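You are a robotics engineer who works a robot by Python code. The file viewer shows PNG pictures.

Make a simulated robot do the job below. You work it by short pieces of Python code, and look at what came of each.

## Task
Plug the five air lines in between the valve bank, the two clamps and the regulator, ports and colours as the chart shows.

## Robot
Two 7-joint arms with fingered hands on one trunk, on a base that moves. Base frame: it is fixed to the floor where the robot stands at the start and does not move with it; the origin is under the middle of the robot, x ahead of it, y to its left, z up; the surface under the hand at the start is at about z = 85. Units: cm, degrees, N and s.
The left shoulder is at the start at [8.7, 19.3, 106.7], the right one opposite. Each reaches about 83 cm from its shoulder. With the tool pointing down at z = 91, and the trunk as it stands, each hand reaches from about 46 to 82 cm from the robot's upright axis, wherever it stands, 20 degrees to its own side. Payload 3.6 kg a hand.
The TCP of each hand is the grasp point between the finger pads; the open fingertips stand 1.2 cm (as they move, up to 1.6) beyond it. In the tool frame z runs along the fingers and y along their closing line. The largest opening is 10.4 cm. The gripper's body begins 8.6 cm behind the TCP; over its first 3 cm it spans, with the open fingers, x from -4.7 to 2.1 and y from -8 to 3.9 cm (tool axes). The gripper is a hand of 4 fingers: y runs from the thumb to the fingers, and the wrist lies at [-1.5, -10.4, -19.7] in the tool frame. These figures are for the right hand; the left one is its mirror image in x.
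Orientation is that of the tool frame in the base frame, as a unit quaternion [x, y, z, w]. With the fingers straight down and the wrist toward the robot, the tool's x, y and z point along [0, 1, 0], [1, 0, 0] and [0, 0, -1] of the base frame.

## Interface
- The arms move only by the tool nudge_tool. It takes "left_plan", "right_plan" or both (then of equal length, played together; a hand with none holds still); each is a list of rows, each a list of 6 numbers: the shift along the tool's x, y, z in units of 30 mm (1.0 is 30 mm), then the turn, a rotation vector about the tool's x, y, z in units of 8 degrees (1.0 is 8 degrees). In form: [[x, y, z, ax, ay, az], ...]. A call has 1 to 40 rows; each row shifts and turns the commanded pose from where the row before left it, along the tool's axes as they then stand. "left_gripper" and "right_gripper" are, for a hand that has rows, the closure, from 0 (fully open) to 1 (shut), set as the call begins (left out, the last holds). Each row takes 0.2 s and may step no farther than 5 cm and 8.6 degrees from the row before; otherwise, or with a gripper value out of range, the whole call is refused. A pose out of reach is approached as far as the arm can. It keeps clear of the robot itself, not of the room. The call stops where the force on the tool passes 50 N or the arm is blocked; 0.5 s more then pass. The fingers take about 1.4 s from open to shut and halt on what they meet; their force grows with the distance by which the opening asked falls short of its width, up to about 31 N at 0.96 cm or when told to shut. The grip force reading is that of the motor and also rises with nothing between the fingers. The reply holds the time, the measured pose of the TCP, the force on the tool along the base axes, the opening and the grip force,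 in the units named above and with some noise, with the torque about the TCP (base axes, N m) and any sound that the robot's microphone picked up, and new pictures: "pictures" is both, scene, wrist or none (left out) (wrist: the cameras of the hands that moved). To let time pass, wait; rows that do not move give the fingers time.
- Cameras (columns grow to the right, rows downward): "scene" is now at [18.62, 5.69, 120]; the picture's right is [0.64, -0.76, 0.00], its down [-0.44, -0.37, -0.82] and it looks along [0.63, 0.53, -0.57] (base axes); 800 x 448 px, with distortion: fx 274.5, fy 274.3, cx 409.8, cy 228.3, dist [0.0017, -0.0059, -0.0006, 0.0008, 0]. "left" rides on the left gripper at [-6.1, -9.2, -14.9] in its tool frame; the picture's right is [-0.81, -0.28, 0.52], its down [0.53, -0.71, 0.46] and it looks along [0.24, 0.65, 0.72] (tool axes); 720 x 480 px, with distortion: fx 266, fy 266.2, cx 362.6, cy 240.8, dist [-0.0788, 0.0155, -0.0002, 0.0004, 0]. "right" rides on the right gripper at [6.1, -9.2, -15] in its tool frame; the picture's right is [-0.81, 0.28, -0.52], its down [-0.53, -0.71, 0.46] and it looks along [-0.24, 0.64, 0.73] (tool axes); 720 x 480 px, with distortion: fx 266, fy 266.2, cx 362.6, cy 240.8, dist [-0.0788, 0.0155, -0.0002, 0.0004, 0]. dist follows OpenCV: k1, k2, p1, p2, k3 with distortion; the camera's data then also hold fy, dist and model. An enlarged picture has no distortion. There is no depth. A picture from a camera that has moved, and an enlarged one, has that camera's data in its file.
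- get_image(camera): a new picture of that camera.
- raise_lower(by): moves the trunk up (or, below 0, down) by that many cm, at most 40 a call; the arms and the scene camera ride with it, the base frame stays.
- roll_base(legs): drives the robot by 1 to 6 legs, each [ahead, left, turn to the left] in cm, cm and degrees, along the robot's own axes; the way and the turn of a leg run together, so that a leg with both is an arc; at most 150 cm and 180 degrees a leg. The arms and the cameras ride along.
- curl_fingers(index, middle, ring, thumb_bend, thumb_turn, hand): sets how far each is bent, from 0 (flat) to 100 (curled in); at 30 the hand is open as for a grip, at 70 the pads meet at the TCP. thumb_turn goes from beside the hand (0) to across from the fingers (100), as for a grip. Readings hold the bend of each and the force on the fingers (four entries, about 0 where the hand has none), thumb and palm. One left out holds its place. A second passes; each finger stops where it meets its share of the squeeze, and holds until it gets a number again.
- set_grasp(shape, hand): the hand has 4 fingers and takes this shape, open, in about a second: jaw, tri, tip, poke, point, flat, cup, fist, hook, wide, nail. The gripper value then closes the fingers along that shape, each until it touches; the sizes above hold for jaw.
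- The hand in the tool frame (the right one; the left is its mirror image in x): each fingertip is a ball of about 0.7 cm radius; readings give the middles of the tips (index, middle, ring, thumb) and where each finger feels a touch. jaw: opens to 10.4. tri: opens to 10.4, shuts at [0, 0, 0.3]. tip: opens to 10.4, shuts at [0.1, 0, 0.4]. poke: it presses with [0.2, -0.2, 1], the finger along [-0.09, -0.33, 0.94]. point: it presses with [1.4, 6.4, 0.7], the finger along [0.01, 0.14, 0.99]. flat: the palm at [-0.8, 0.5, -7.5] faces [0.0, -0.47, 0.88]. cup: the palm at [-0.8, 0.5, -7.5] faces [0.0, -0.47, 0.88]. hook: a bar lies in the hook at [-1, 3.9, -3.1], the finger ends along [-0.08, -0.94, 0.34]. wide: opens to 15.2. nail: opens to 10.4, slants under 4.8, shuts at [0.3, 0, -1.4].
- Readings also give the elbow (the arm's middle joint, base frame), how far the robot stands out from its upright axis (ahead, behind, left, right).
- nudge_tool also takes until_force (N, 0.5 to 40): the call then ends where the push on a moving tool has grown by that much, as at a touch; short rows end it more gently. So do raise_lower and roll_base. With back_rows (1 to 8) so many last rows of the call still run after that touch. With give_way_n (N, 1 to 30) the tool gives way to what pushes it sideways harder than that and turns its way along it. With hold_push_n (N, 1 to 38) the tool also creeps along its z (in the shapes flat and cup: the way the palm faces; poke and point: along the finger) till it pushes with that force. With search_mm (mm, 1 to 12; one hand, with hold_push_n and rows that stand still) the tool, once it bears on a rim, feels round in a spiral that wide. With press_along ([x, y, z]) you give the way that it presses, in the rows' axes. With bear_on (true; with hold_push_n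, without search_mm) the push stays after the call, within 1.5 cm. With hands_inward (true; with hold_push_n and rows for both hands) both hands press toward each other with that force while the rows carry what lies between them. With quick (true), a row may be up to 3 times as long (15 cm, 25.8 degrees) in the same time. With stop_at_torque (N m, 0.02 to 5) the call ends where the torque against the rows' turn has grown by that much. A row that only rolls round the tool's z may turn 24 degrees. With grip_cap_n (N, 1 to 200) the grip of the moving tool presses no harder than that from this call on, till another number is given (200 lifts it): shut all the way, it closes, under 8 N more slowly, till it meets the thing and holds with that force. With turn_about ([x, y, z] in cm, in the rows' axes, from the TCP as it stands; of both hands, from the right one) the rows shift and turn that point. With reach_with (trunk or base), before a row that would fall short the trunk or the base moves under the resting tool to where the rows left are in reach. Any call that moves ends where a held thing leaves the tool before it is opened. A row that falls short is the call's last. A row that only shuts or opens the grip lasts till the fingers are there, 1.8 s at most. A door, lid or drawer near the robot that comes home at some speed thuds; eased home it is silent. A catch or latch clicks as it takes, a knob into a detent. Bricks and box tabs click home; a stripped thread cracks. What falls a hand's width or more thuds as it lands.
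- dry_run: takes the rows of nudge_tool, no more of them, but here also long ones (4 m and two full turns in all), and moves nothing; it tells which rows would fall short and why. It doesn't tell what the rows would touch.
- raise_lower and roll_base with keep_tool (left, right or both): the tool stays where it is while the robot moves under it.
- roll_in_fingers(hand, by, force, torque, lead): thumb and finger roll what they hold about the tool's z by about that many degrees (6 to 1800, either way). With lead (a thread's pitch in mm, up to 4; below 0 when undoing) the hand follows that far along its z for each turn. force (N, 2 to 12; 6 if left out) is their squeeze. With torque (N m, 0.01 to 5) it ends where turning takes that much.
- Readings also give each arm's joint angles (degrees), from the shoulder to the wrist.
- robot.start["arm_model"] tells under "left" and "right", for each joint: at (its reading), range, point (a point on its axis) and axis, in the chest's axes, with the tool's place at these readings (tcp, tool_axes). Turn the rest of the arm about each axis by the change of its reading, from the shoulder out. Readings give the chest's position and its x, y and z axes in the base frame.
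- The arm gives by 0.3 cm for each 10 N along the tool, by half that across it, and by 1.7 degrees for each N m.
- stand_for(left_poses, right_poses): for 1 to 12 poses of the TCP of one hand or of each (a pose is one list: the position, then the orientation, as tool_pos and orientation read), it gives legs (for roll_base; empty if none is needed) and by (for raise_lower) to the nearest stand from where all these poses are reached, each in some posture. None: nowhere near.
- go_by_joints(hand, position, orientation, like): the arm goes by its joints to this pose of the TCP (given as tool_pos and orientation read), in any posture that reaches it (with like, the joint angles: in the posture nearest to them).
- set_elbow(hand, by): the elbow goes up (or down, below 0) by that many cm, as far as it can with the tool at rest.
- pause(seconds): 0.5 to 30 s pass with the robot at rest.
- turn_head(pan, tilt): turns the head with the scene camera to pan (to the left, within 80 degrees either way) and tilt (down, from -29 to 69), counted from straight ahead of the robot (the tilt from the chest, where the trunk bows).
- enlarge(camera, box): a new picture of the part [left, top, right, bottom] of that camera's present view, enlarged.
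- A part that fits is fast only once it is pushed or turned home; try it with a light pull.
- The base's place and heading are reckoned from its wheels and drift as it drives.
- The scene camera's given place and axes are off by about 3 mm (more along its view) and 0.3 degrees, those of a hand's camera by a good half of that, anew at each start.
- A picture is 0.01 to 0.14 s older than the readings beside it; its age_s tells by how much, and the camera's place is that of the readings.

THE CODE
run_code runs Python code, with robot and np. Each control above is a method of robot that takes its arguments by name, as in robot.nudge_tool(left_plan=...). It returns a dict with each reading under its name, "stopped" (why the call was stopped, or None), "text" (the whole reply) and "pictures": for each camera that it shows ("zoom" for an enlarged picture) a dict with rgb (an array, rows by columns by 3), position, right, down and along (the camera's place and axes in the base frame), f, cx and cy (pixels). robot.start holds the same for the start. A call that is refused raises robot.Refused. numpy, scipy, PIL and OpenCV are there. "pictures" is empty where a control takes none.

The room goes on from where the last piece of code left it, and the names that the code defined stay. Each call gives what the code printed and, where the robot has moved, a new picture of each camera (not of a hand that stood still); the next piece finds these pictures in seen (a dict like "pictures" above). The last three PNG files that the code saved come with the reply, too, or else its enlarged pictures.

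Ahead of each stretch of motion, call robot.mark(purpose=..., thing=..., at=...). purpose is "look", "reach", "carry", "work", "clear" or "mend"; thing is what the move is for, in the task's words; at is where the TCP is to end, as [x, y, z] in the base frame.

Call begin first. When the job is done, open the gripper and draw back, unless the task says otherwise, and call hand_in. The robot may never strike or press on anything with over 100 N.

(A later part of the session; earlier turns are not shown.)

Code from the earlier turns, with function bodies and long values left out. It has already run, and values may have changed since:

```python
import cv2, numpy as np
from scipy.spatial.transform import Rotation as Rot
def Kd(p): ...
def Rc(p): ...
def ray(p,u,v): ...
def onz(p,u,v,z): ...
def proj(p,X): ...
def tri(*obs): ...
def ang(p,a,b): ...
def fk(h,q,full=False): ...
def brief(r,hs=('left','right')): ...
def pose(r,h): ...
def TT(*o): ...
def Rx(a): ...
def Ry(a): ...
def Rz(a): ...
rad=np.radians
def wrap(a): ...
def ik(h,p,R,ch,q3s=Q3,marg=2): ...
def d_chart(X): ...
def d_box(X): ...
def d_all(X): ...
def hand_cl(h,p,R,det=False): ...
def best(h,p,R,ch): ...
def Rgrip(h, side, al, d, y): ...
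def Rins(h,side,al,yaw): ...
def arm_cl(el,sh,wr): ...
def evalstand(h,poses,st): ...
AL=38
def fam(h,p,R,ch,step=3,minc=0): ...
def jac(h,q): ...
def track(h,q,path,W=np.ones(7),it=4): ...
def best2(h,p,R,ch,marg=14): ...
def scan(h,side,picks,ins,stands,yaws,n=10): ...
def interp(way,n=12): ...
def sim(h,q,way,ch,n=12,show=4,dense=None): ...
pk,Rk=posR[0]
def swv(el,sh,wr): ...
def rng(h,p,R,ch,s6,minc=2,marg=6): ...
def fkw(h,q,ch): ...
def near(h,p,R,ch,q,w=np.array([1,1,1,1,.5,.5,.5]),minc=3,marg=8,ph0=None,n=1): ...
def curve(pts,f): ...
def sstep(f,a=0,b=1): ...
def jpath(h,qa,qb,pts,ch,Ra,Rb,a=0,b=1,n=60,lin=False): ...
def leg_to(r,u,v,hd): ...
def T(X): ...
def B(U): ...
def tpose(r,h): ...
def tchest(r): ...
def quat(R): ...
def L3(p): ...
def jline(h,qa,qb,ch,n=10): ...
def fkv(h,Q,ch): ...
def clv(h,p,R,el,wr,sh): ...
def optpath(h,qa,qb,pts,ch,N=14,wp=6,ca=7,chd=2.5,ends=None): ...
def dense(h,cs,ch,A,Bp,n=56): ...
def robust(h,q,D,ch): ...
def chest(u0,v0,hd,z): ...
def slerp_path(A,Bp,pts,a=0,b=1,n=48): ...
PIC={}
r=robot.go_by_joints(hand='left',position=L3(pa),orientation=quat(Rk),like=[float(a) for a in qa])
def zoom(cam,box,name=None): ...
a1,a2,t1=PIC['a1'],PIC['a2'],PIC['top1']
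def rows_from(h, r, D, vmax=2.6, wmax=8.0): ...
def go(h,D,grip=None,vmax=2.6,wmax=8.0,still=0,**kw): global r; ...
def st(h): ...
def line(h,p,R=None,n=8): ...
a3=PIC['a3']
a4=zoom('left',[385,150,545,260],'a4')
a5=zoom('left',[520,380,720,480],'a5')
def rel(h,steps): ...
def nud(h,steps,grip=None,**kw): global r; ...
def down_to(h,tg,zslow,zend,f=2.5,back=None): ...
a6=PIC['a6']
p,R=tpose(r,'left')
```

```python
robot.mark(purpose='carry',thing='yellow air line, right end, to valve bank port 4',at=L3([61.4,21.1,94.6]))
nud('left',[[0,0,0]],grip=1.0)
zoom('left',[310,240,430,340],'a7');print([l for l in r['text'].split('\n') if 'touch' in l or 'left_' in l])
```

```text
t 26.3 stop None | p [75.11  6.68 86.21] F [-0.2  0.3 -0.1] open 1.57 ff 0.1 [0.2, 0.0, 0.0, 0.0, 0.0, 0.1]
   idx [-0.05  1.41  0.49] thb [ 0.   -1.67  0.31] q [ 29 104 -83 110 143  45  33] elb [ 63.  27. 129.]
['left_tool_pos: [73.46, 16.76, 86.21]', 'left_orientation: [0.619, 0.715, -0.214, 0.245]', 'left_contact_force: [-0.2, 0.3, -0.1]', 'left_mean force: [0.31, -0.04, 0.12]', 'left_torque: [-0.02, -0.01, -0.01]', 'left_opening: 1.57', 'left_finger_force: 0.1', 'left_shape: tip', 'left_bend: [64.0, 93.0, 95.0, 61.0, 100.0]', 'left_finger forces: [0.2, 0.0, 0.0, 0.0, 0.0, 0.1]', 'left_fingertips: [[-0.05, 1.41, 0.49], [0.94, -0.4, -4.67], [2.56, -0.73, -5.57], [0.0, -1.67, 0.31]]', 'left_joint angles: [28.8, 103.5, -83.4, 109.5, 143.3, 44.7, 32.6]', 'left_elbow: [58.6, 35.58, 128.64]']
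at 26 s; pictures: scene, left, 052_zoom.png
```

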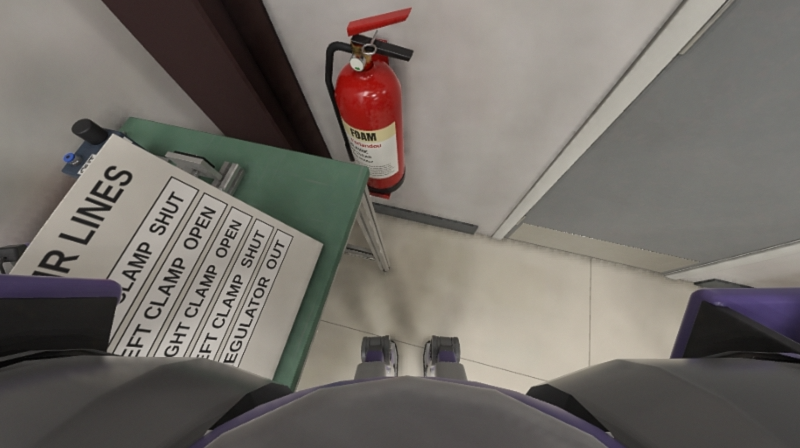

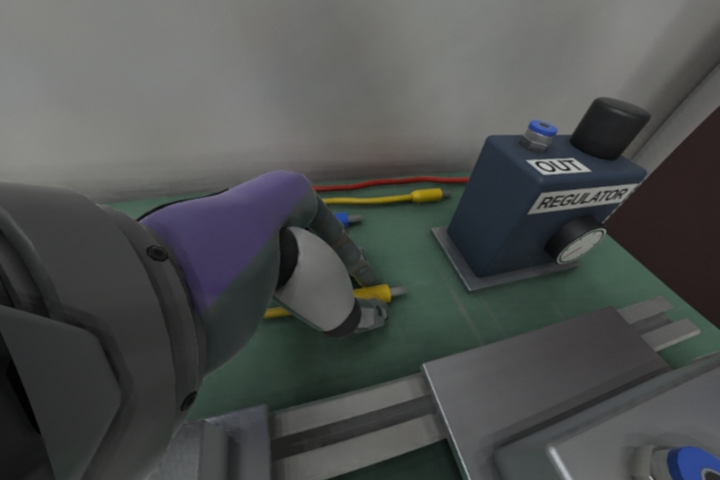

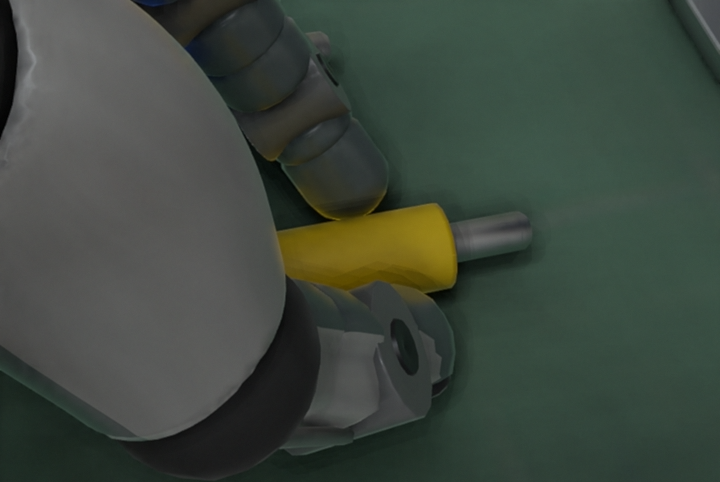

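```python
nud('left',[[0,0,0]]*3,grip=1.0)
zoom('left',[310,240,430,340],'a7');print(r['left_bend'],r['left_mean force'])
```

```text
t 27.6 stop None | p [75.22  6.69 86.68] F [ 0.   0.  10.5] open 0.3 ff 31.2 [26.6, 0.0, 0.0, 0.1, 26.9, 0.1]
   idx [-0.19  0.19  0.27] thb [-0.18 -0.81  0.1 ] q [ 29 104 -83 110 143  45  33] elb [ 63.  27. 129.]
[71.0, 99.0, 100.0, 66.0, 100.0] [-0.33, -0.06, 3.29]
at 28 s; pictures: scene, left, 055_zoom.png
```

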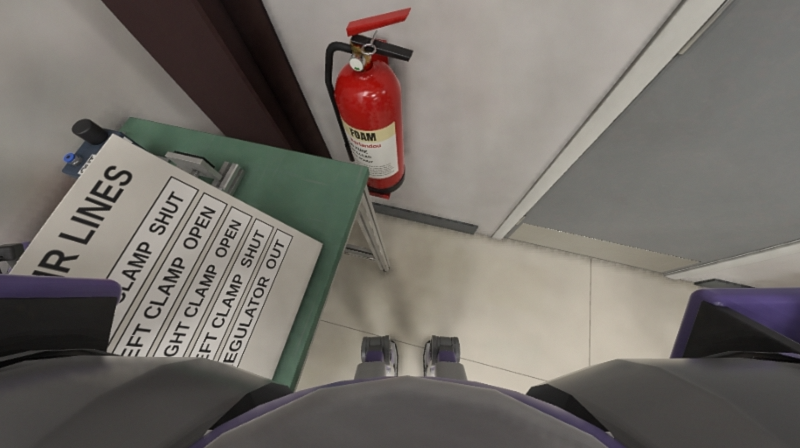

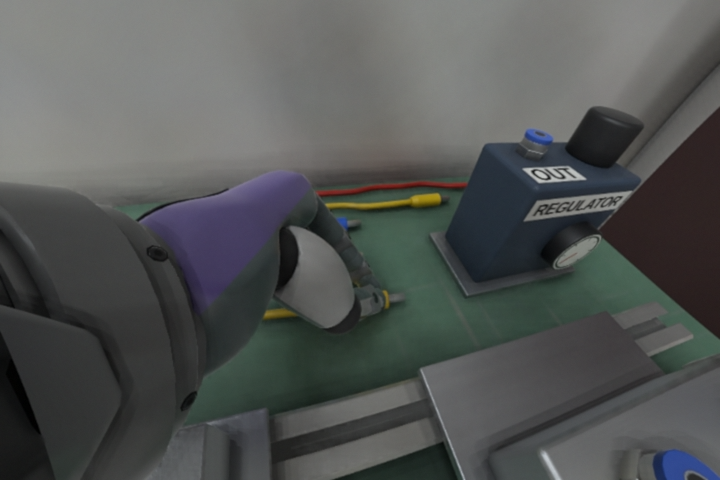

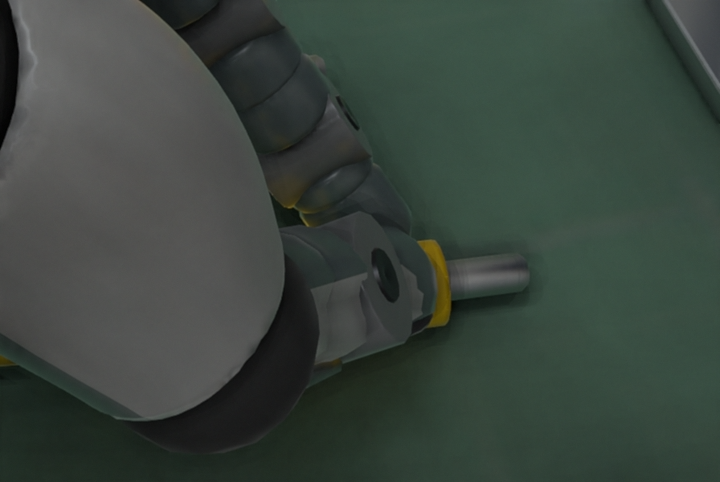

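```python
a7=PIC['a7'];p,R=tpose(r,'left');print(np.degrees(Rot.from_matrix(R@Rk.T).as_rotvec()))
for t in np.array(r['left_fingertips']): print(p+R@t,proj(a7,B(p+R@t)))
for zz in(85.4,85.7,86,86.5):
    print(zz,[T(onz(a6,*uv,zz)) for uv in((532,228),(450,245))],[T(onz(a7,*uv,zz)) for uv in((529,271),(445,282))])
print(r['text'])
# apparent sleeve diameter gives the distance
def angd(p,a,b): return np.arccos(ray(p,*a)[1]@ray(p,*b)[1])
print(angd(a6,(400,208),(414,298)),np.linalg.norm(onz(a6,407,253,85.9)-a6['position']),angd(a6,(490,215),(496,255)),angd(a7,(490,256),(492,296)))
```

```text
[-0.18 -0.32 -0.04]
[75.41  6.38 86.59] [[345.77 233.57]]
[74.76 10.8  90.37] [[ 27.68 166.39]]
[74.58 12.6  90.09] [[-134.1   222.26]]
[74.41  6.49 86.71] [[359.43 288.84]]
85.4 [array([75.32,  3.38, 85.4 ]), array([75.32,  4.77, 85.4 ])] [array([74.84,  3.39, 85.4 ]), array([74.95,  4.77, 85.4 ])]
85.7 [array([75.15,  3.53, 85.7 ]), array([75.14,  4.89, 85.7 ])] [array([74.68,  3.53, 85.7 ]), array([74.79,  4.88, 85.7 ])]
86 [array([74.98,  3.67, 86.  ]), array([74.97,  5.  , 86.  ])] [array([74.52,  3.66, 86.  ]), array([74.63,  4.99, 86.  ])]
86.5 [array([74.69,  3.9 , 86.5 ]), array([74.69,  5.19, 86.5 ])] [array([74.25,  3.89, 86.5 ]), array([74.36,  5.18, 86.5 ])]
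clock: 27.6
left_tool_pos: [73.57, 16.79, 86.68]
left_orientation: [0.619, 0.714, -0.212, 0.249]
left_contact_force: [0.0, 0.0, 10.5]
left_mean force: [-0.33, -0.06, 3.29]
left_torque: [-0.04, 0.01, 0.01]
left_opening: 0.3
left_finger_force: 31.2
left_shape: tip
left_bend: [71.0, 99.0, 100.0, 66.0, 100.0]
left_finger forces: [26.6, 0.0, 0.0, 0.1, 26.9, 0.1]
left_fingertips: [[-0.19, 0.19, 0.27], [0.94, -0.45, -5.44], [2.53, -0.63, -6.33], [-0.18, -0.81, 0.1]]
left_touch: [[0.21, 0.08, 0.77], -, -, [0.15, -0.75, 0.72]]
left_joint angles: [28.9, 104.0, -83.3, 109.8, 143.3, 44.8, 32.8]
left_elbow: [58.55, 35.33, 129.38]
right_tool_pos: [28.39, -16.4, 139.69]
right_orientation: [0.983, 0.186, 0.0, 0.0]
right_contact_force: [-0.1, 0.3, 0.1]
right_mean force: [-0.05, 0.23, 0.01]
right_torque: [-0.01, 0.03, 0.0]
right_opening: 10.42
right_finger_force: 0.1
right_shape: tip
right_bend: [30.0, 93.0, 95.0, 30.0, 97.0]
right_finger forces: [0.0, 0.1, 0.1, 0.0, 0.1, 0.1]
right_fingertips: [[-0.01, 5.81, 0.21], [-0.88, -0.24, -4.68], [-2.45, -0.73, -5.52], [-0.02, -6.05, 0.18]]
right_joint angles: [148.0, 11.5, -68.5, 83.5, -92.0, 111.6, -108.4]
right_elbow: [-0.57, -13.71, 144.43]
left joints allow a turn about the tool's z of: [320.0, -20.0]
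trunk travel left (down, up): [-47.1, 6.6]
robot x, y, heading: [10.14, 21.32, -68.7]
stands out: [48.6, 26.0, 63.0, 30.1]
chest position: [11.24, 18.62, 125.07]
chest axes: [[0.3422, -0.873, -0.3475], [0.9312, 0.3646, 0.0009], [0.1259, -0.3239, 0.9377]]
head pan, tilt: [-0.1, 68.8]
0.06915910292444485 19.13813468481756 0.030631587697569313 0.03002825466876172
at 28 s; pictures: none, as the robot has not moved
```

```python
print('B1 tip',T(onz(PIC['a3'],273,181,85.7)),T(onz(a6,329,43,85.7)),T(onz(a7,325,62,85.7)))
robot.mark(purpose='mend',thing='yellow air line, right end (pinch it again lower)',at=L3([74.85,6.64,86.0]))
nud('left',[[0,0,0]]*3,grip=0.76)
a8=zoom('left',[310,220,430,320],'a8');print(r['left_mean force'],r.get('left_touch'))
```

```text
B1 tip [79.44  5.53 85.7 ] [79.45  5.55 85.7 ] [79.43  5.44 85.7 ]
t 30.2 stop None | p [75.4   6.59 86.9 ] F [-0.2 -0.6 -0.3] open 2.17 ff 0.1 [0.0, 0.0, 0.0, 0.0, 0.0, 0.1]
   idx [-0.21  1.9   0.46] thb [-0.01 -2.01  0.34] q [ 29 104 -83 110 143  45  33] elb [ 63.  27. 129.]
[-0.07, 0.12, 0.34] None
at 30 s; pictures: scene, left, 058_zoom.png
```

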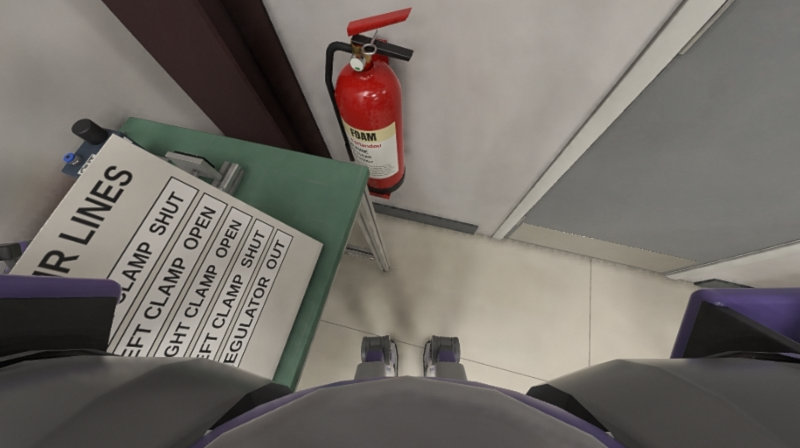

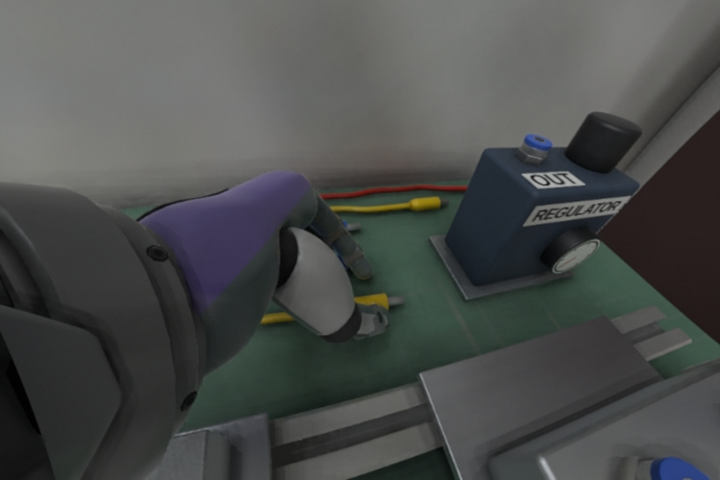

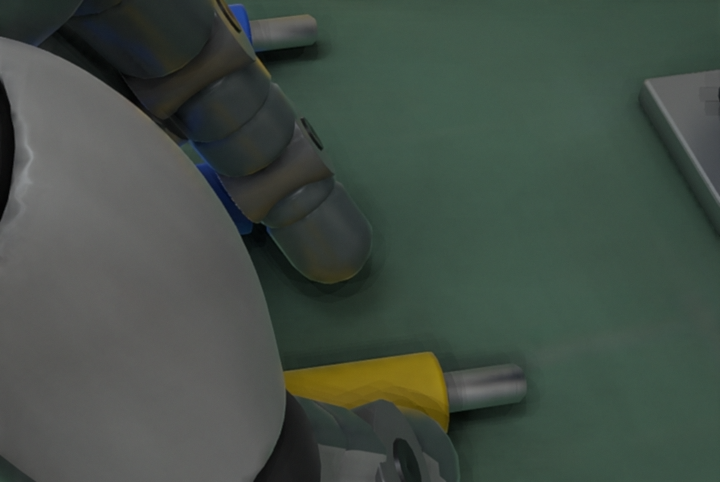

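```python
print([T(onz(a8,*uv,85.8)) for uv in((526,381),(445,392))])
tp,fr=[T(onz(a8,*uv,85.8)) for uv in((526,381),(445,392))]
c=fr+(fr-tp)/np.linalg.norm(fr-tp)*1.5;print(c)
p,R=tpose(r,'left');t=np.array(r['left_fingertips']);off=R@((t[0]+t[3])/2);tg=c-off;print(tg)
nud('left',[np.r_[(tg-p)[:2],0]])
dn=[float(a) for a in R.T@np.array([0,0,-1.])]
nud('left',[[0,0,0]]*6,hold_push_n=3,press_along=dn)
print(r['left_mean force'],r.get('left_touch'),r['text'][-300:])
a9=zoom('left',[310,220,430,340],'a9')
```

```text
[array([74.8 ,  3.63, 85.8 ]), array([74.9 ,  4.93, 85.8 ])]
[75.01  6.43 85.8 ]
[75.06  6.76 86.05]
t 30.8 stop None | p [74.84  6.83 86.41] F [ 0.1 -0.   0.2] open 2.18 ff 0.0 [0.0, 0.0, 0.0, 0.0, 0.4, 0.1]
   idx [-0.21  1.9   0.46] thb [-0.01 -2.01  0.34] q [ 29 104 -84 110 144  45  32] elb [ 63.  27. 129.]
t 32.3 stop None | p [74.88  6.82 86.12] F [ 0.2 -0.   2.8] open 2.65 ff 0.1 [0.1, 0.0, 0.1, 0.1, 2.6, 0.0]
   idx [-0.02  1.91  0.3 ] thb [-0.11 -2.01  0.3 ] q [ 29 104 -84 110 143  45  33] elb [ 63.  27. 129.]
[-0.22, 0.32, 2.34] [None, None, None, [0.46, -2.17, 1.09]]  [320.0, -20.0]
trunk travel left (down, up): [-47.1, 6.6]
robot x, y, heading: [10.15, 21.32, -68.7]
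stands out: [48.7, 26.0, 62.6, 30.0]
chest position: [11.34, 18.72, 125.18]
chest axes: [[0.3418, -0.8729, -0.3481], [0.9312, 0.3646, 0.0001], [0.1268, -0.3242, 0.9374]]
head pan, tilt: [-0.1, 68.8]
at 32 s; pictures: scene, left, 062_zoom.png
```

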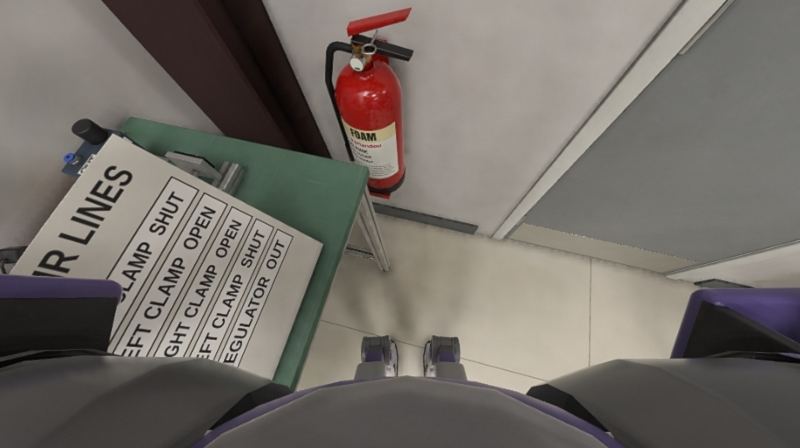

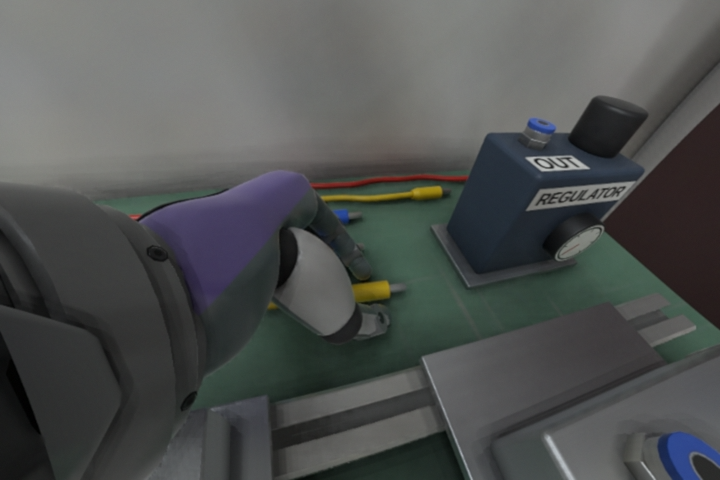

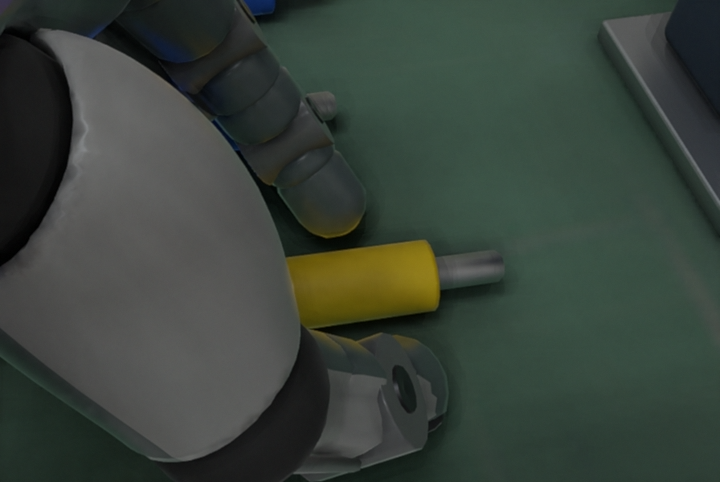

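```python
def Rpick(h,al,d,be=5):
    d=np.array(d,float);d/=np.linalg.norm(d);y=np.cross([0,0,1.],d)
    if y[0]<0: y=-y
    y=y*np.cos(rad(be))+np.array([0,0,-np.sin(rad(be))])
    return Rgrip(h,1,al,d,y)
p,R=tpose(r,'left');R2=Rpick('left',AL,[0,-1,0],5)
rv=np.degrees(Rot.from_matrix(R.T@R2).as_rotvec())/8;sh=R.T@np.array([0.1,0,-0.1])/3
rows=[[float(a) for a in np.r_[sh,rv]/2]]*2+[[0.]*6]*2
r=robot.nudge_tool(left_plan=rows,hold_push_n=3,press_along=dn);st('left');print(r.get('left_touch'))
p,R=tpose(r,'left');dn=[float(a) for a in R.T@np.array([0,0,-1.])]
nud('left',[[0,0,0]]*6,grip=1.0,grip_cap_n=6,hold_push_n=3,press_along=dn)
print(r['left_mean force'],r.get('left_touch'))
a9=zoom('left',[310,220,430,340],'a9')
```

```text
t 33.6 stop None | p [74.96  6.82 86.43] F [0.1 0.3 3. ] open 2.61 ff 0.3 [3.6, 0.0, 0.0, 0.1, 0.0, 0.0]
   idx [0.04 1.92 0.32] thb [-0.02 -2.14  0.34] q [ 29 105 -83 109 142  39  37] elb [ 63.  28. 130.]
[[0.49, 1.92, 1.07], None, None, None]
t 36.0 stop None | p [74.96  6.79 86.41] F [-0.2 -0.7  1.8] open 0.53 ff 6.6 [8.3, 0.0, 0.0, 0.1, 6.4, 0.1]
   idx [-0.1   0.99  0.35] thb [ 0.04 -1.18  0.27] q [ 29 105 -83 109 142  38  37] elb [ 63.  27. 129.]
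[0.76, 0.05, 2.7] [[-0.06, 0.64, 0.62], None, None, [0.06, -0.72, 0.54]]
at 36 s; pictures: scene, left, 066_zoom.png
```

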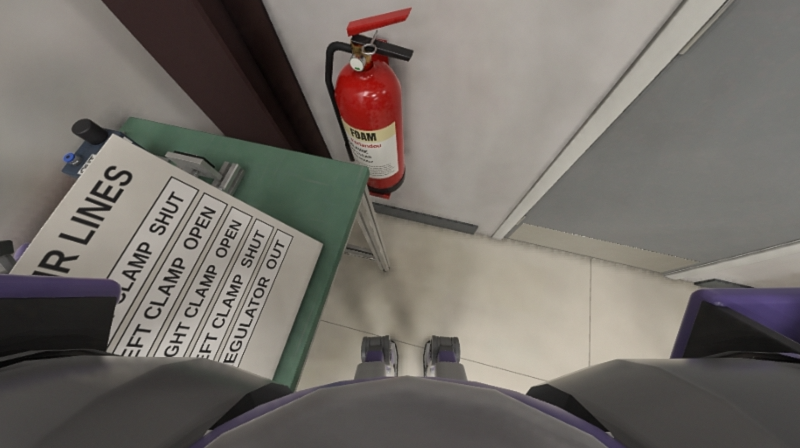

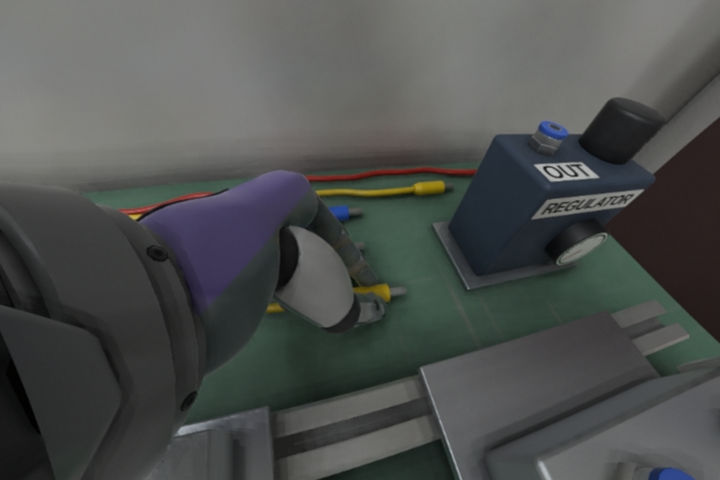

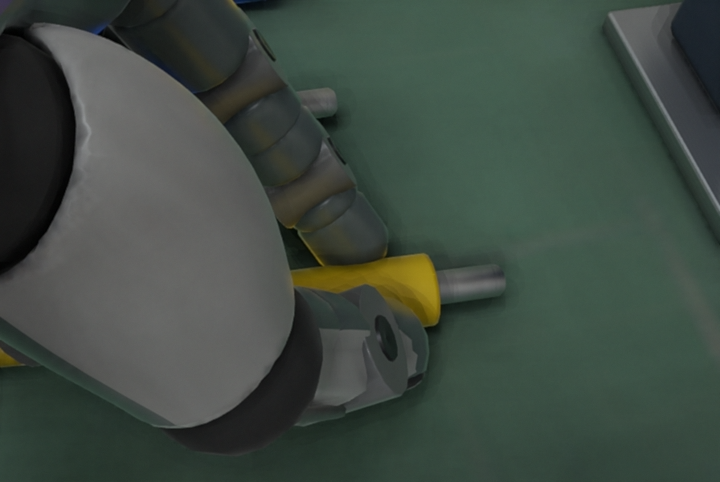

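```python
robot.mark(purpose='carry',thing='yellow air line, right end, to valve bank port 4',at=L3([61.4,21.1,94.6]))
nud('left',[[0,0,0.4],[0,0,0.8],[0,0,0.8],[0,0,0.8],[0,0,0.5]])
print(r.get('left_touch'))
a10=zoom('left',[310,220,430,340],'a10')
```

```text
t 37.4 stop None | p [74.76  6.78 89.42] F [ 0.7 -0.1 -0.6] open 0.6 ff 2.8 [3.9, 0.0, 0.0, 0.0, 3.9, 0.0]
   idx [-0.16  1.02  0.4 ] thb [ 0.01 -1.29  0.29] q [ 29 111 -82 113 143  37  37] elb [ 63.  27. 133.]
[[0.02, 0.5, 0.58], None, None, [0.08, -0.68, 0.43]]
at 38 s; pictures: scene, left, 069_zoom.png
```

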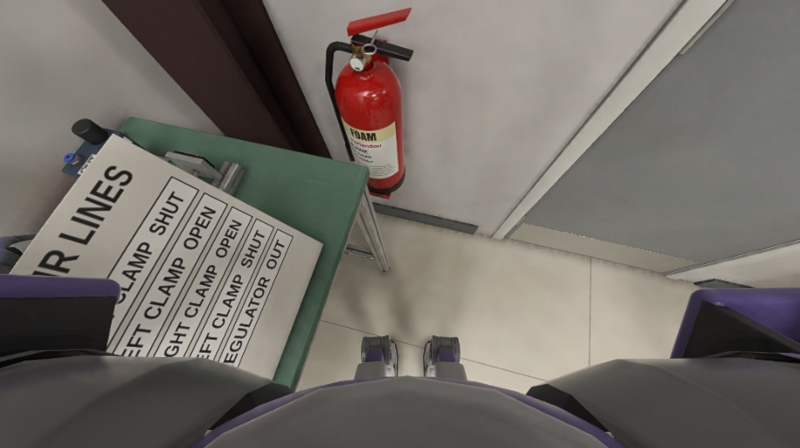

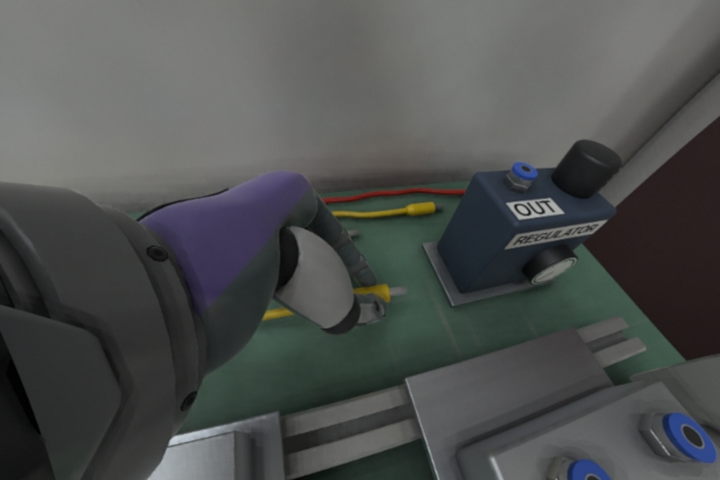

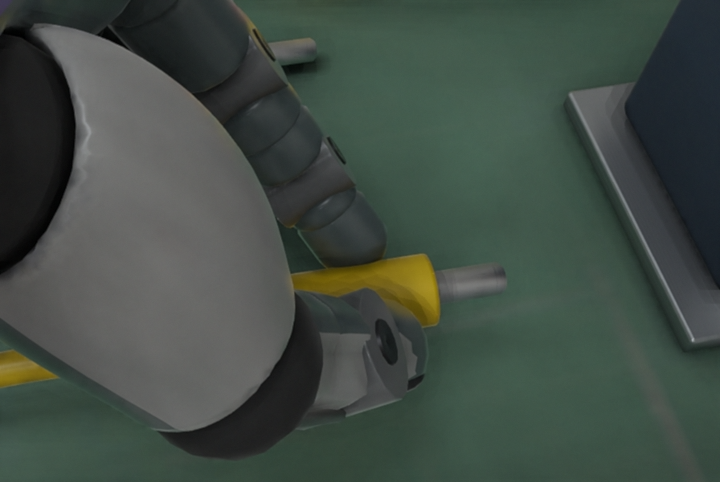

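```python
nud('left',[[0,0,0]]*3,grip=1.0,grip_cap_n=12)
print(r.get('left_touch'))
a11=zoom('left',[310,220,430,340],'a11')
```

```text
t 38.7 stop None | p [74.77  6.8  89.4 ] F [-0.3  0.3 -0.9] open 0.47 ff 5.6 [5.3, 0.0, 0.1, 0.1, 5.4, 0.1]
   idx [-0.21  0.9   0.47] thb [ 0.03 -1.23  0.27] q [ 29 110 -82 113 143  37  37] elb [ 63.  27. 133.]
[[-0.13, 0.43, 0.42], None, None, [0.14, -0.67, 0.45]]
at 39 s; pictures: scene, 072_zoom.png
```

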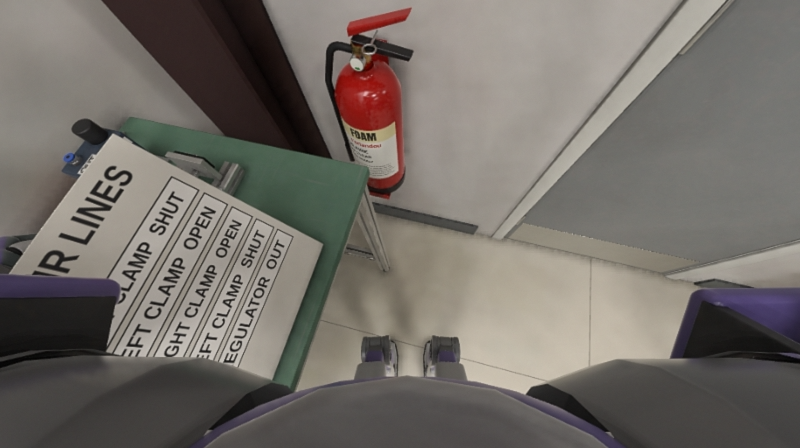

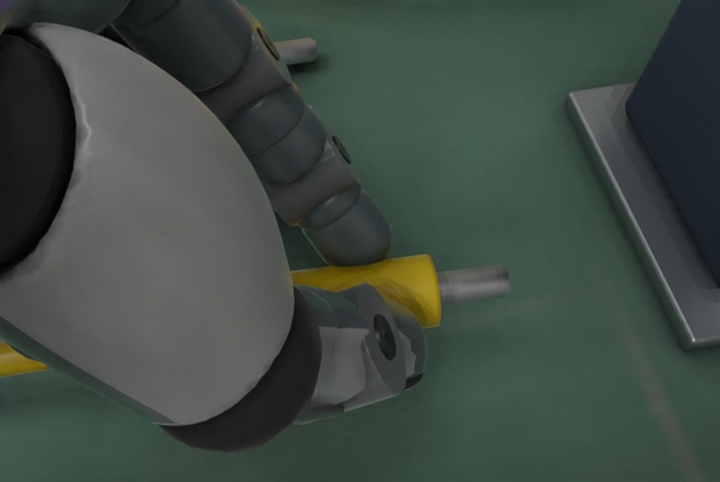

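```python
ZT=85.0;ZP=85.68
def cam_in_tool(h,pic,rd):
    p,R=pose(rd,h);return R.T@(pic['position']-p),R.T@Rc(pic).T
# camera pose in the tool frame (constant)
oc,Ac=cam_in_tool('left',a11,r);print(oc,Ac.T)
def tray(h,pic,u,v):
    K,d=Kd(pic);x=np.array([(u-K[0,2])/K[0,0],(v-K[1,2])/K[1,1],1.])
    o,A=CAM[h] if 'camt' not in pic else pic['camt'];w=A@x;return o,w/np.linalg.norm(w)
print({k:v for k,v in a11.items() if k!='rgb'})
# tool pose at a9 from its camera pose
R9=Rc(a9).T@Ac.T;p9=a9['position']-R9@oc
for uv in((505,280),(434,290)):
    X=onz(a9,*uv,ZP);print(T(X),R9.T@(X-p9))
def intool(h,pic,uv,y=None,rd=None):
    p,R=pose(rd or r,h);o,w=ray(pic,*uv);o=R.T@(o-p);w=R.T@w
    return o+w*(y-o[1])/w[1]
for y in(0,-0.15,-0.3): print(y,[intool('left',a11,uv,y) for uv in((509,281),(435,291))])
```

```text
[ -6.14  -9.07 -15.06] [[-0.81 -0.27  0.52]
 [ 0.53 -0.71  0.46]
 [ 0.24  0.64  0.72]]
{'position': array([ 64.82,  20.  , 105.77]), 'right': array([-0.12, -0.99,  0.11]), 'down': array([-0.78,  0.03, -0.62]), 'along': array([ 0.61, -0.16, -0.77]), 'f': 1054.5, 'cx': 330.1, 'cy': 82.6, 'age_s': 0.027}
[74.57  3.7  85.68] [-2.11 -0.12  2.19]
[74.66  5.06 85.68] [-1.04 -0.03  1.35]
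0 [array([-2.09,  0.  ,  2.53]), array([-1.02,  0.  ,  1.45])]
-0.15 [array([-2.16, -0.15,  2.24]), array([-1.1 , -0.15,  1.18])]
-0.3 [array([-2.23, -0.3 ,  1.95]), array([-1.19, -0.3 ,  0.91])]
at 39 s; pictures: none, as the robot has not moved
```

```python
def Rfor(dt,yaw):
    dt=np.array(dt,float);dt/=np.linalg.norm(dt);yt=np.array([0,1.,0]);yt=yt-dt*(yt@dt);yt/=np.linalg.norm(yt)
    d=np.array([0,0,-1.]);y=np.array([np.cos(rad(yaw)),np.sin(rad(yaw)),0])
    return np.array([d,y,np.cross(d,y)]).T@np.array([dt,yt,np.cross(dt,yt)])
tipT=np.array([-2.15,-0.13,2.22]);dT=np.array([-0.788,-0.04,0.616])
Ri=Rfor(dT,-150);port=np.array([61.55,21.3,93.0])
hov=port+[0,0,2.5]-Ri@tipT;print(hov)
p,R=tpose(r,'left');ch=tchest(r)
D=slerp_path(R,Ri,[p,p+[-0.5,0.5,5],np.r_[(p*0.5+hov*0.5)[:2],hov[2]+0.5],hov],0.1,1)
robust('left',np.array(r['left_joint angles']),D,ch)
go('left',D,vmax=2.0,wmax=7)
print(r.get('left_touch'))
b1=zoom('left',[330,220,480,340],'b1')
```

```text
[61.33 21.66 98.56]
  end [  24  120 -115  112   52   82  -67] [ 60.  29. 138.] min arm 7.4 hand 3.8 maxerr [0. 0.]
  end [  26  121 -116  112   51   82  -66] [ 60.  29. 138.] min arm 7.4 hand 3.8 maxerr [0. 0.]
  end [  41  125 -122  112   44   74  -59] [ 58.  33. 139.] min arm 7.2 hand 3.8 maxerr [0. 0.]
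t 41.4 stop stopped in row 11 (left hand): the held thing left the tool; the commanded pose is now the measured one | p [72.02 10.05 97.76] F [ 0.6  0.1 -0.2] open 0.0 ff 5.0 [0.0, 0.0, 0.1, 0.0, 0.0, 0.0]
   idx [-0.1   0.5   0.38] thb [-0.03 -0.87  0.34] q [ 29 123 -94 123 113  58  22] elb [ 60.  29. 139.]
None
at 41 s; pictures: scene, left, 075_zoom.png
```

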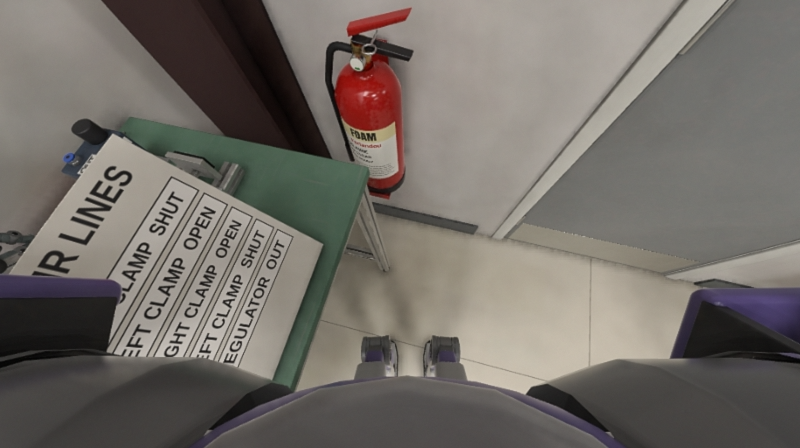

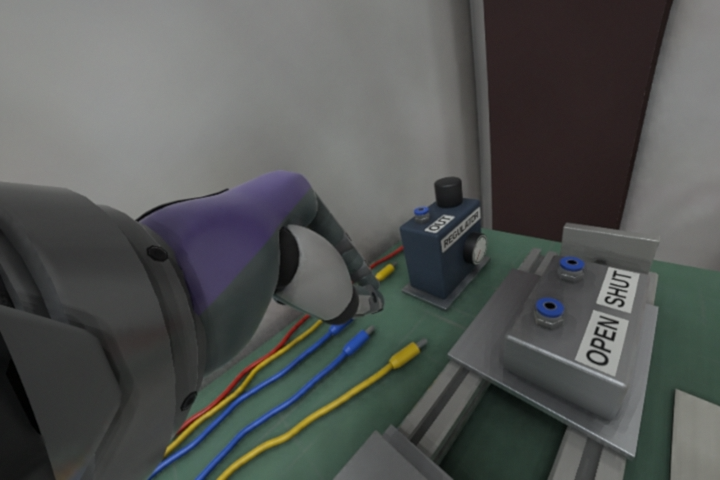

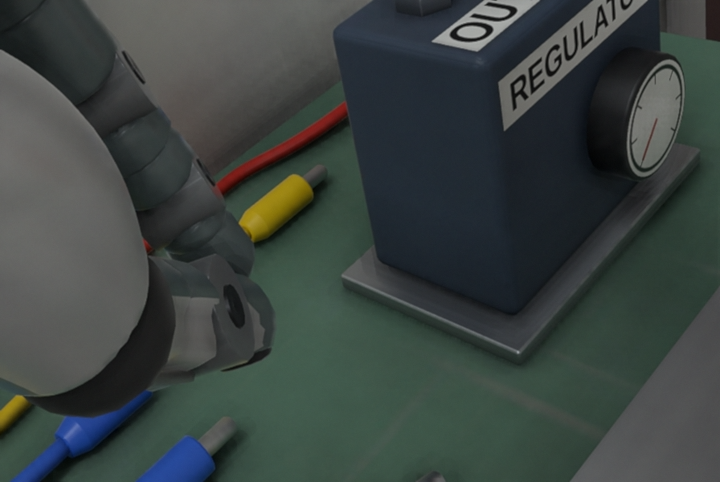

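```python
print(r['text'][-500:])
b2=zoom('left',[320,300,470,400],'b2')
b3=zoom('left',[490,230,630,350],'b3')
```

```text
right_elbow: [-0.57, -13.71, 144.43]
left joints allow a turn about the tool's z of: [250.0, -50.0]
trunk travel left (down, up): [-47.1, 6.6]
robot x, y, heading: [10.15, 21.32, -68.7]
stands out: [48.7, 26.0, 60.8, 30.0]
chest position: [11.36, 18.68, 125.18]
chest axes: [[0.3418, -0.8728, -0.3485], [0.9312, 0.3646, 0.0001], [0.127, -0.3245, 0.9373]]
head pan, tilt: [-0.1, 68.8]
heard: thud
stopped in row 11 (left hand): the held thing left the tool; the commanded pose is now the measured one
at 41 s; pictures: 077_zoom.png, 078_zoom.png
```

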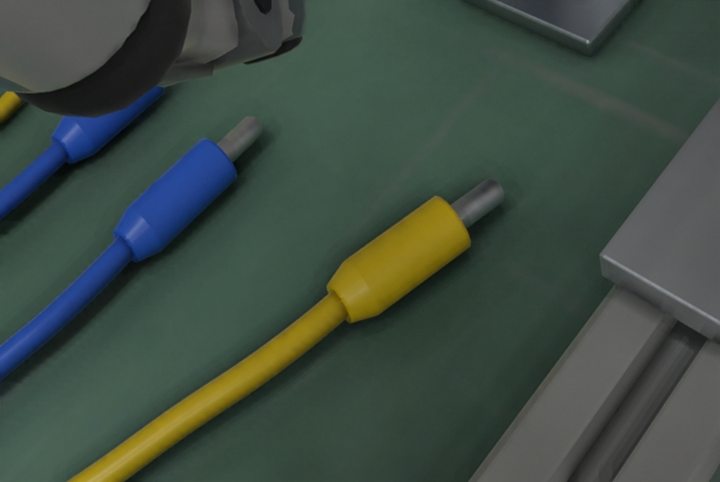

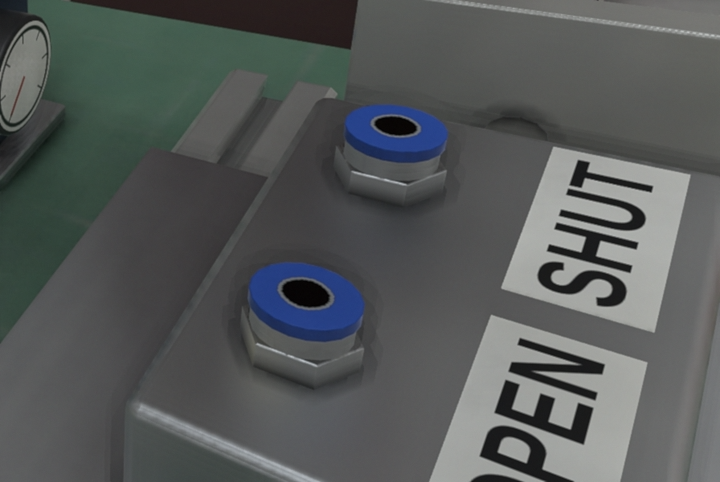

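```python
def plug_on_table(pic,tip,front,end=None,z=85.68):
    a,b=T(onz(pic,*tip,z)),T(onz(pic,*front,z));e=T(onz(pic,*end,z)) if end else b
    d=(a-e)/np.linalg.norm(a-e);print('tip',a,'front',b,'end',e,'dir',np.round(np.degrees(np.arctan2(d[1],d[0])),1),'len',np.round([np.linalg.norm(a-b),np.linalg.norm(a-e)],2))
    return b,d
fr,dd=plug_on_table(b2,(497,187),(455,219),(338,303))
plug_on_table(b2,(256,122),(222,156),(122,246))
print('RO',TT((b3,306,293),(PIC['a2'],202,431),(PIC['a5'],234,456)),'RS',TT((b3,396,126),(PIC['a2'],466,317),(PIC['a5'],578,290)))
robot.mark(purpose='mend',thing='yellow air line, right end (pick it up again)',at=L3(fr-1.4*dd+[0,0,0.3]))
r=robot.set_grasp(shape='nail',hand='left');st('left');print(r['left_fingertips'],r['left_bend'])
Rn_=Rpick('left',30,dd,0)
tg=fr-1.4*dd+[0,0,3.0]
p,R=tpose(r,'left')
D=slerp_path(R,Rn_,[p,np.r_[tg[:2],tg[2]+5],tg],0,0.7)
robust('left',np.array(r['left_joint angles']),D,tchest(r))
go('left',D,grip=0.75,grip_cap_n=5,vmax=2.0);print(r['left_fingertips'],r['left_bend'])
zoom('left',[290,200,440,350],'b4')
```

```text
tip [73.19  3.74 85.68] front [73.47  5.   85.68] end [74.28  8.2  85.68] dir -103.7 len [1.29 4.59]
tip [79.41  5.52 85.68] front [79.38  6.83 85.68] end [79.52 10.16 85.68] dir -91.4 len [1.3  4.64]
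RO (array([62.93,  1.77, 94.09]), [0.06, 0.07, 0.07]) RS (array([62.83, -3.93, 94.11]), [0.05, 0.05, 0.04])
t 42.3 stop None | p [72.02 10.09 97.76] F [ 0.   0.3 -0.1] open 9.84 ff 0.0 [0.1, 0.0, 0.1, 0.0, 0.1, 0.0]
   idx [0.01 5.4  0.32] thb [-0.08 -5.7   0.28] q [ 29 123 -94 123 113  58  22] elb [ 60.  29. 139.]
[[0.01, 5.4, 0.32], [0.86, -0.45, -4.8], [2.46, -0.76, -5.61], [-0.08, -5.7, 0.28]] [33.0, 93.0, 95.0, 31.0, 97.0]
  end [ 26 110 -79 112 137  34  27] [ 63.  27. 133.] min arm 7.8 hand 2.8 maxerr [0. 0.]
  end [ 29 110 -81 112 137  34  25] [ 62.  28. 133.] min arm 7.8 hand 2.8 maxerr [0. 0.]
  end [ 10 112 -69 112 135  39  35] [ 63.  24. 133.] min arm 7.8 hand 2.8 maxerr [0. 0.]
t 44.6 stop None | p [73.78  6.37 88.62] F [ 0.1  0.3 -0.4] open 2.61 ff 0.0 [0.0, 0.1, 0.1, 0.1, 0.0, 0.0]
   idx [-0.2   1.99 -1.4 ] thb [-0.22 -2.12 -1.52] q [ 25 111 -78 112 136  34  27] elb [ 63.  27. 133.]
[[-0.2, 1.99, -1.4], [0.79, -0.39, -4.72], [2.6, -0.73, -5.46], [-0.22, -2.12, -1.52]] [71.0, 93.0, 95.0, 50.0, 100.0]
at 45 s; pictures: scene, left, 081_zoom.png
```

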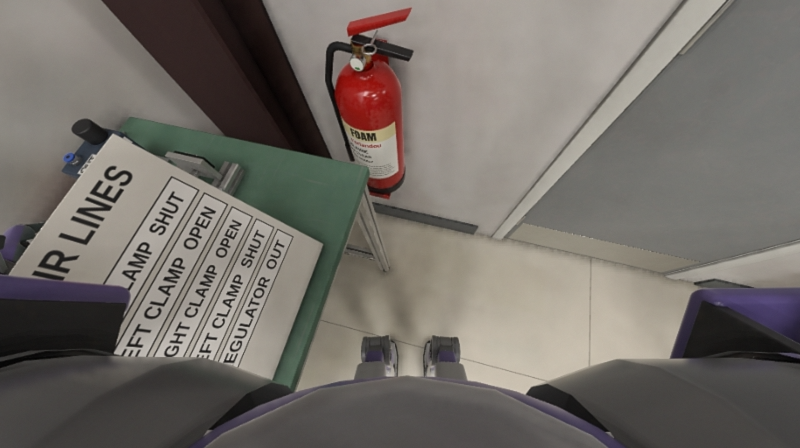

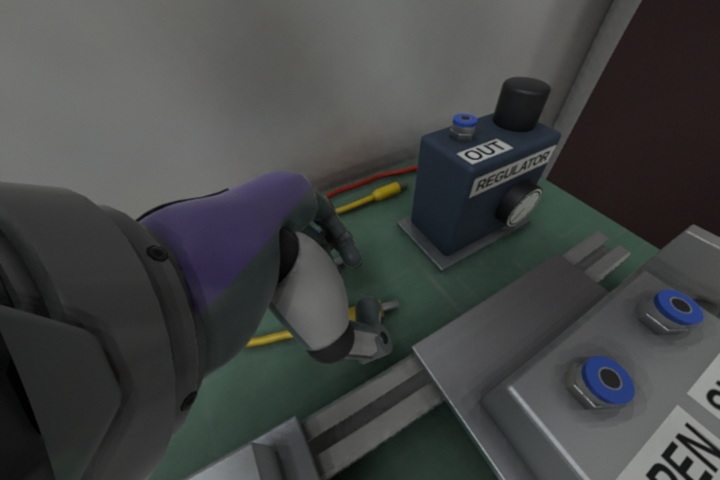

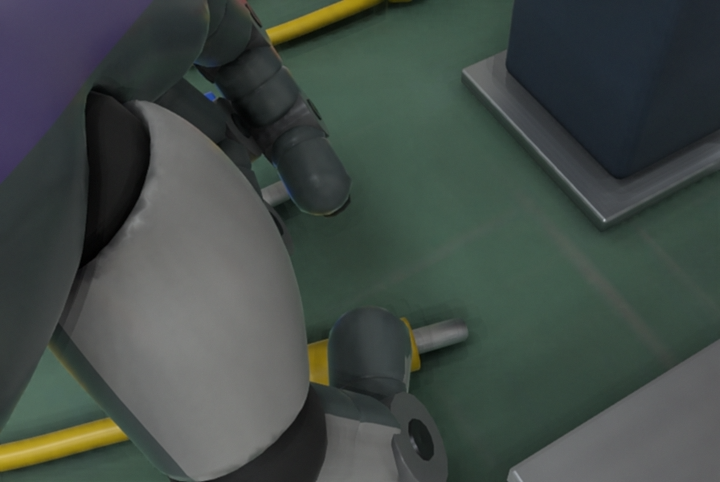

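```python
AL=36
Rn_=Rpick('left',AL,dd,0)
def pinch_off(R,t=(0,-0.1,0.35)): return R@np.array(t)
tg=fr-1.45*dd-pinch_off(Rn_)
go('left',line('left',tg+[1.2,0,6.0],Rn_),vmax=2.0)
r=robot.set_grasp(shape='tip',hand='left')
go('left',line('left',tg+[0,0,1.6],Rn_),grip=0.79,vmax=1.0,still=2)
b5=zoom('left',[310,240,430,360],'b5')
```

```text
t 45.4 stop None | p [75.06  6.45 92.05] F [-0.2 -1.1 -0.8] open 2.61 ff 0.1 [0.0, 0.0, 0.0, 0.1, 0.0, 0.0]
   idx [-0.2   1.99 -1.4 ] thb [-0.22 -2.12 -1.52] q [ 31 114 -84 111 122  34  44] elb [ 62.  28. 135.]
t 48.3 stop None | p [73.88  6.62 87.82] F [ 0.2 -0.6 -0.1] open 2.41 ff 0.1 [0.0, 0.0, 0.0, 0.0, 0.1, 0.0]
   idx [-0.05  1.65  0.33] thb [-0.03 -1.87  0.19] q [ 30 107 -85 108 124  38  40] elb [ 63.  28. 130.]
at 48 s; pictures: scene, left, 086_zoom.png
```

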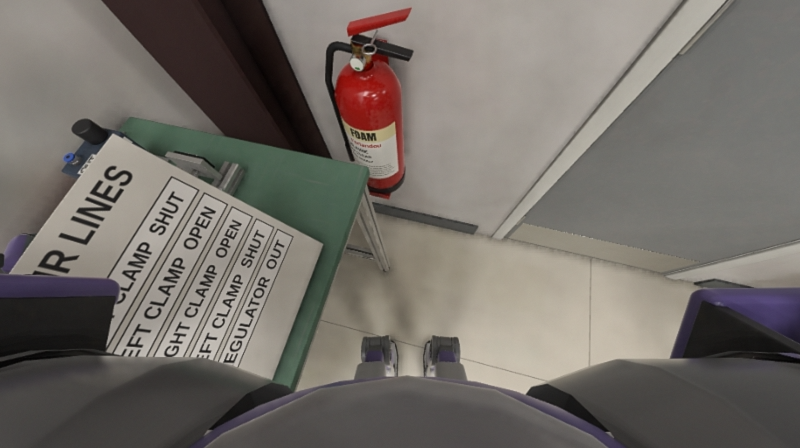

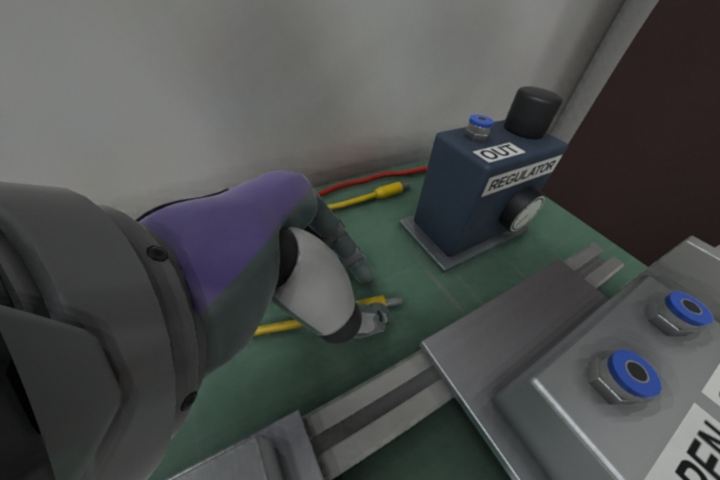

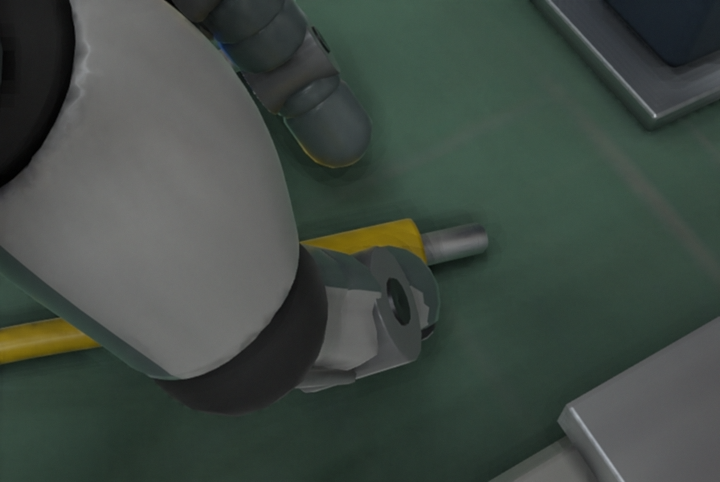

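```python
fr2,_=plug_on_table(b5,(487,237),(419,249))
p,R=tpose(r,'left');t=np.array(r['left_fingertips']);mid=p+R@((t[0]+t[3])/2);e=(fr2-1.45*dd)-mid;print('err',e,np.degrees(Rot.from_matrix(R@Rn_.T).as_rotvec()))
dn=[float(a) for a in R.T@np.array([0,0,-1.])]
nud('left',[np.r_[e[:2]/2,-0.6]]*2)
nud('left',[[0,0,0]]*6,hold_push_n=5,press_along=dn);print(r.get('left_touch'))
b6=zoom('left',[310,240,430,360],'b6')
```

```text
tip [73.09  3.62 85.68] front [73.48  4.95 85.68] end [73.48  4.95 85.68] dir -106.7 len [1.38 1.38]
err [ 0.1  -0.1  -1.95] [-0.22 -0.07  0.09]
t 49.1 stop None | p [74.08  6.64 86.43] F [-0.1  0.5 -0.8] open 2.4 ff 0.2 [0.1, 0.1, 0.1, 0.1, 0.1, 0.0]
   idx [0.05 1.72 0.36] thb [-0.05 -1.92  0.3 ] q [ 29 105 -85 106 124  39  40] elb [ 63.  28. 130.]
t 50.8 stop None | p [73.99  6.49 86.11] F [-0.3  0.3  4.6] open 1.91 ff 0.8 [1.8, 0.0, 0.1, 0.1, 2.7, 0.0]
   idx [-0.12  1.38  0.31] thb [-0.26 -1.38  0.12] q [ 29 104 -85 105 124  39  40] elb [ 63.  28. 129.]
[[0.42, 1.38, 1.05], None, None, [0.38, -1.54, 1.1]]
at 51 s; pictures: scene, left, 090_zoom.png
```

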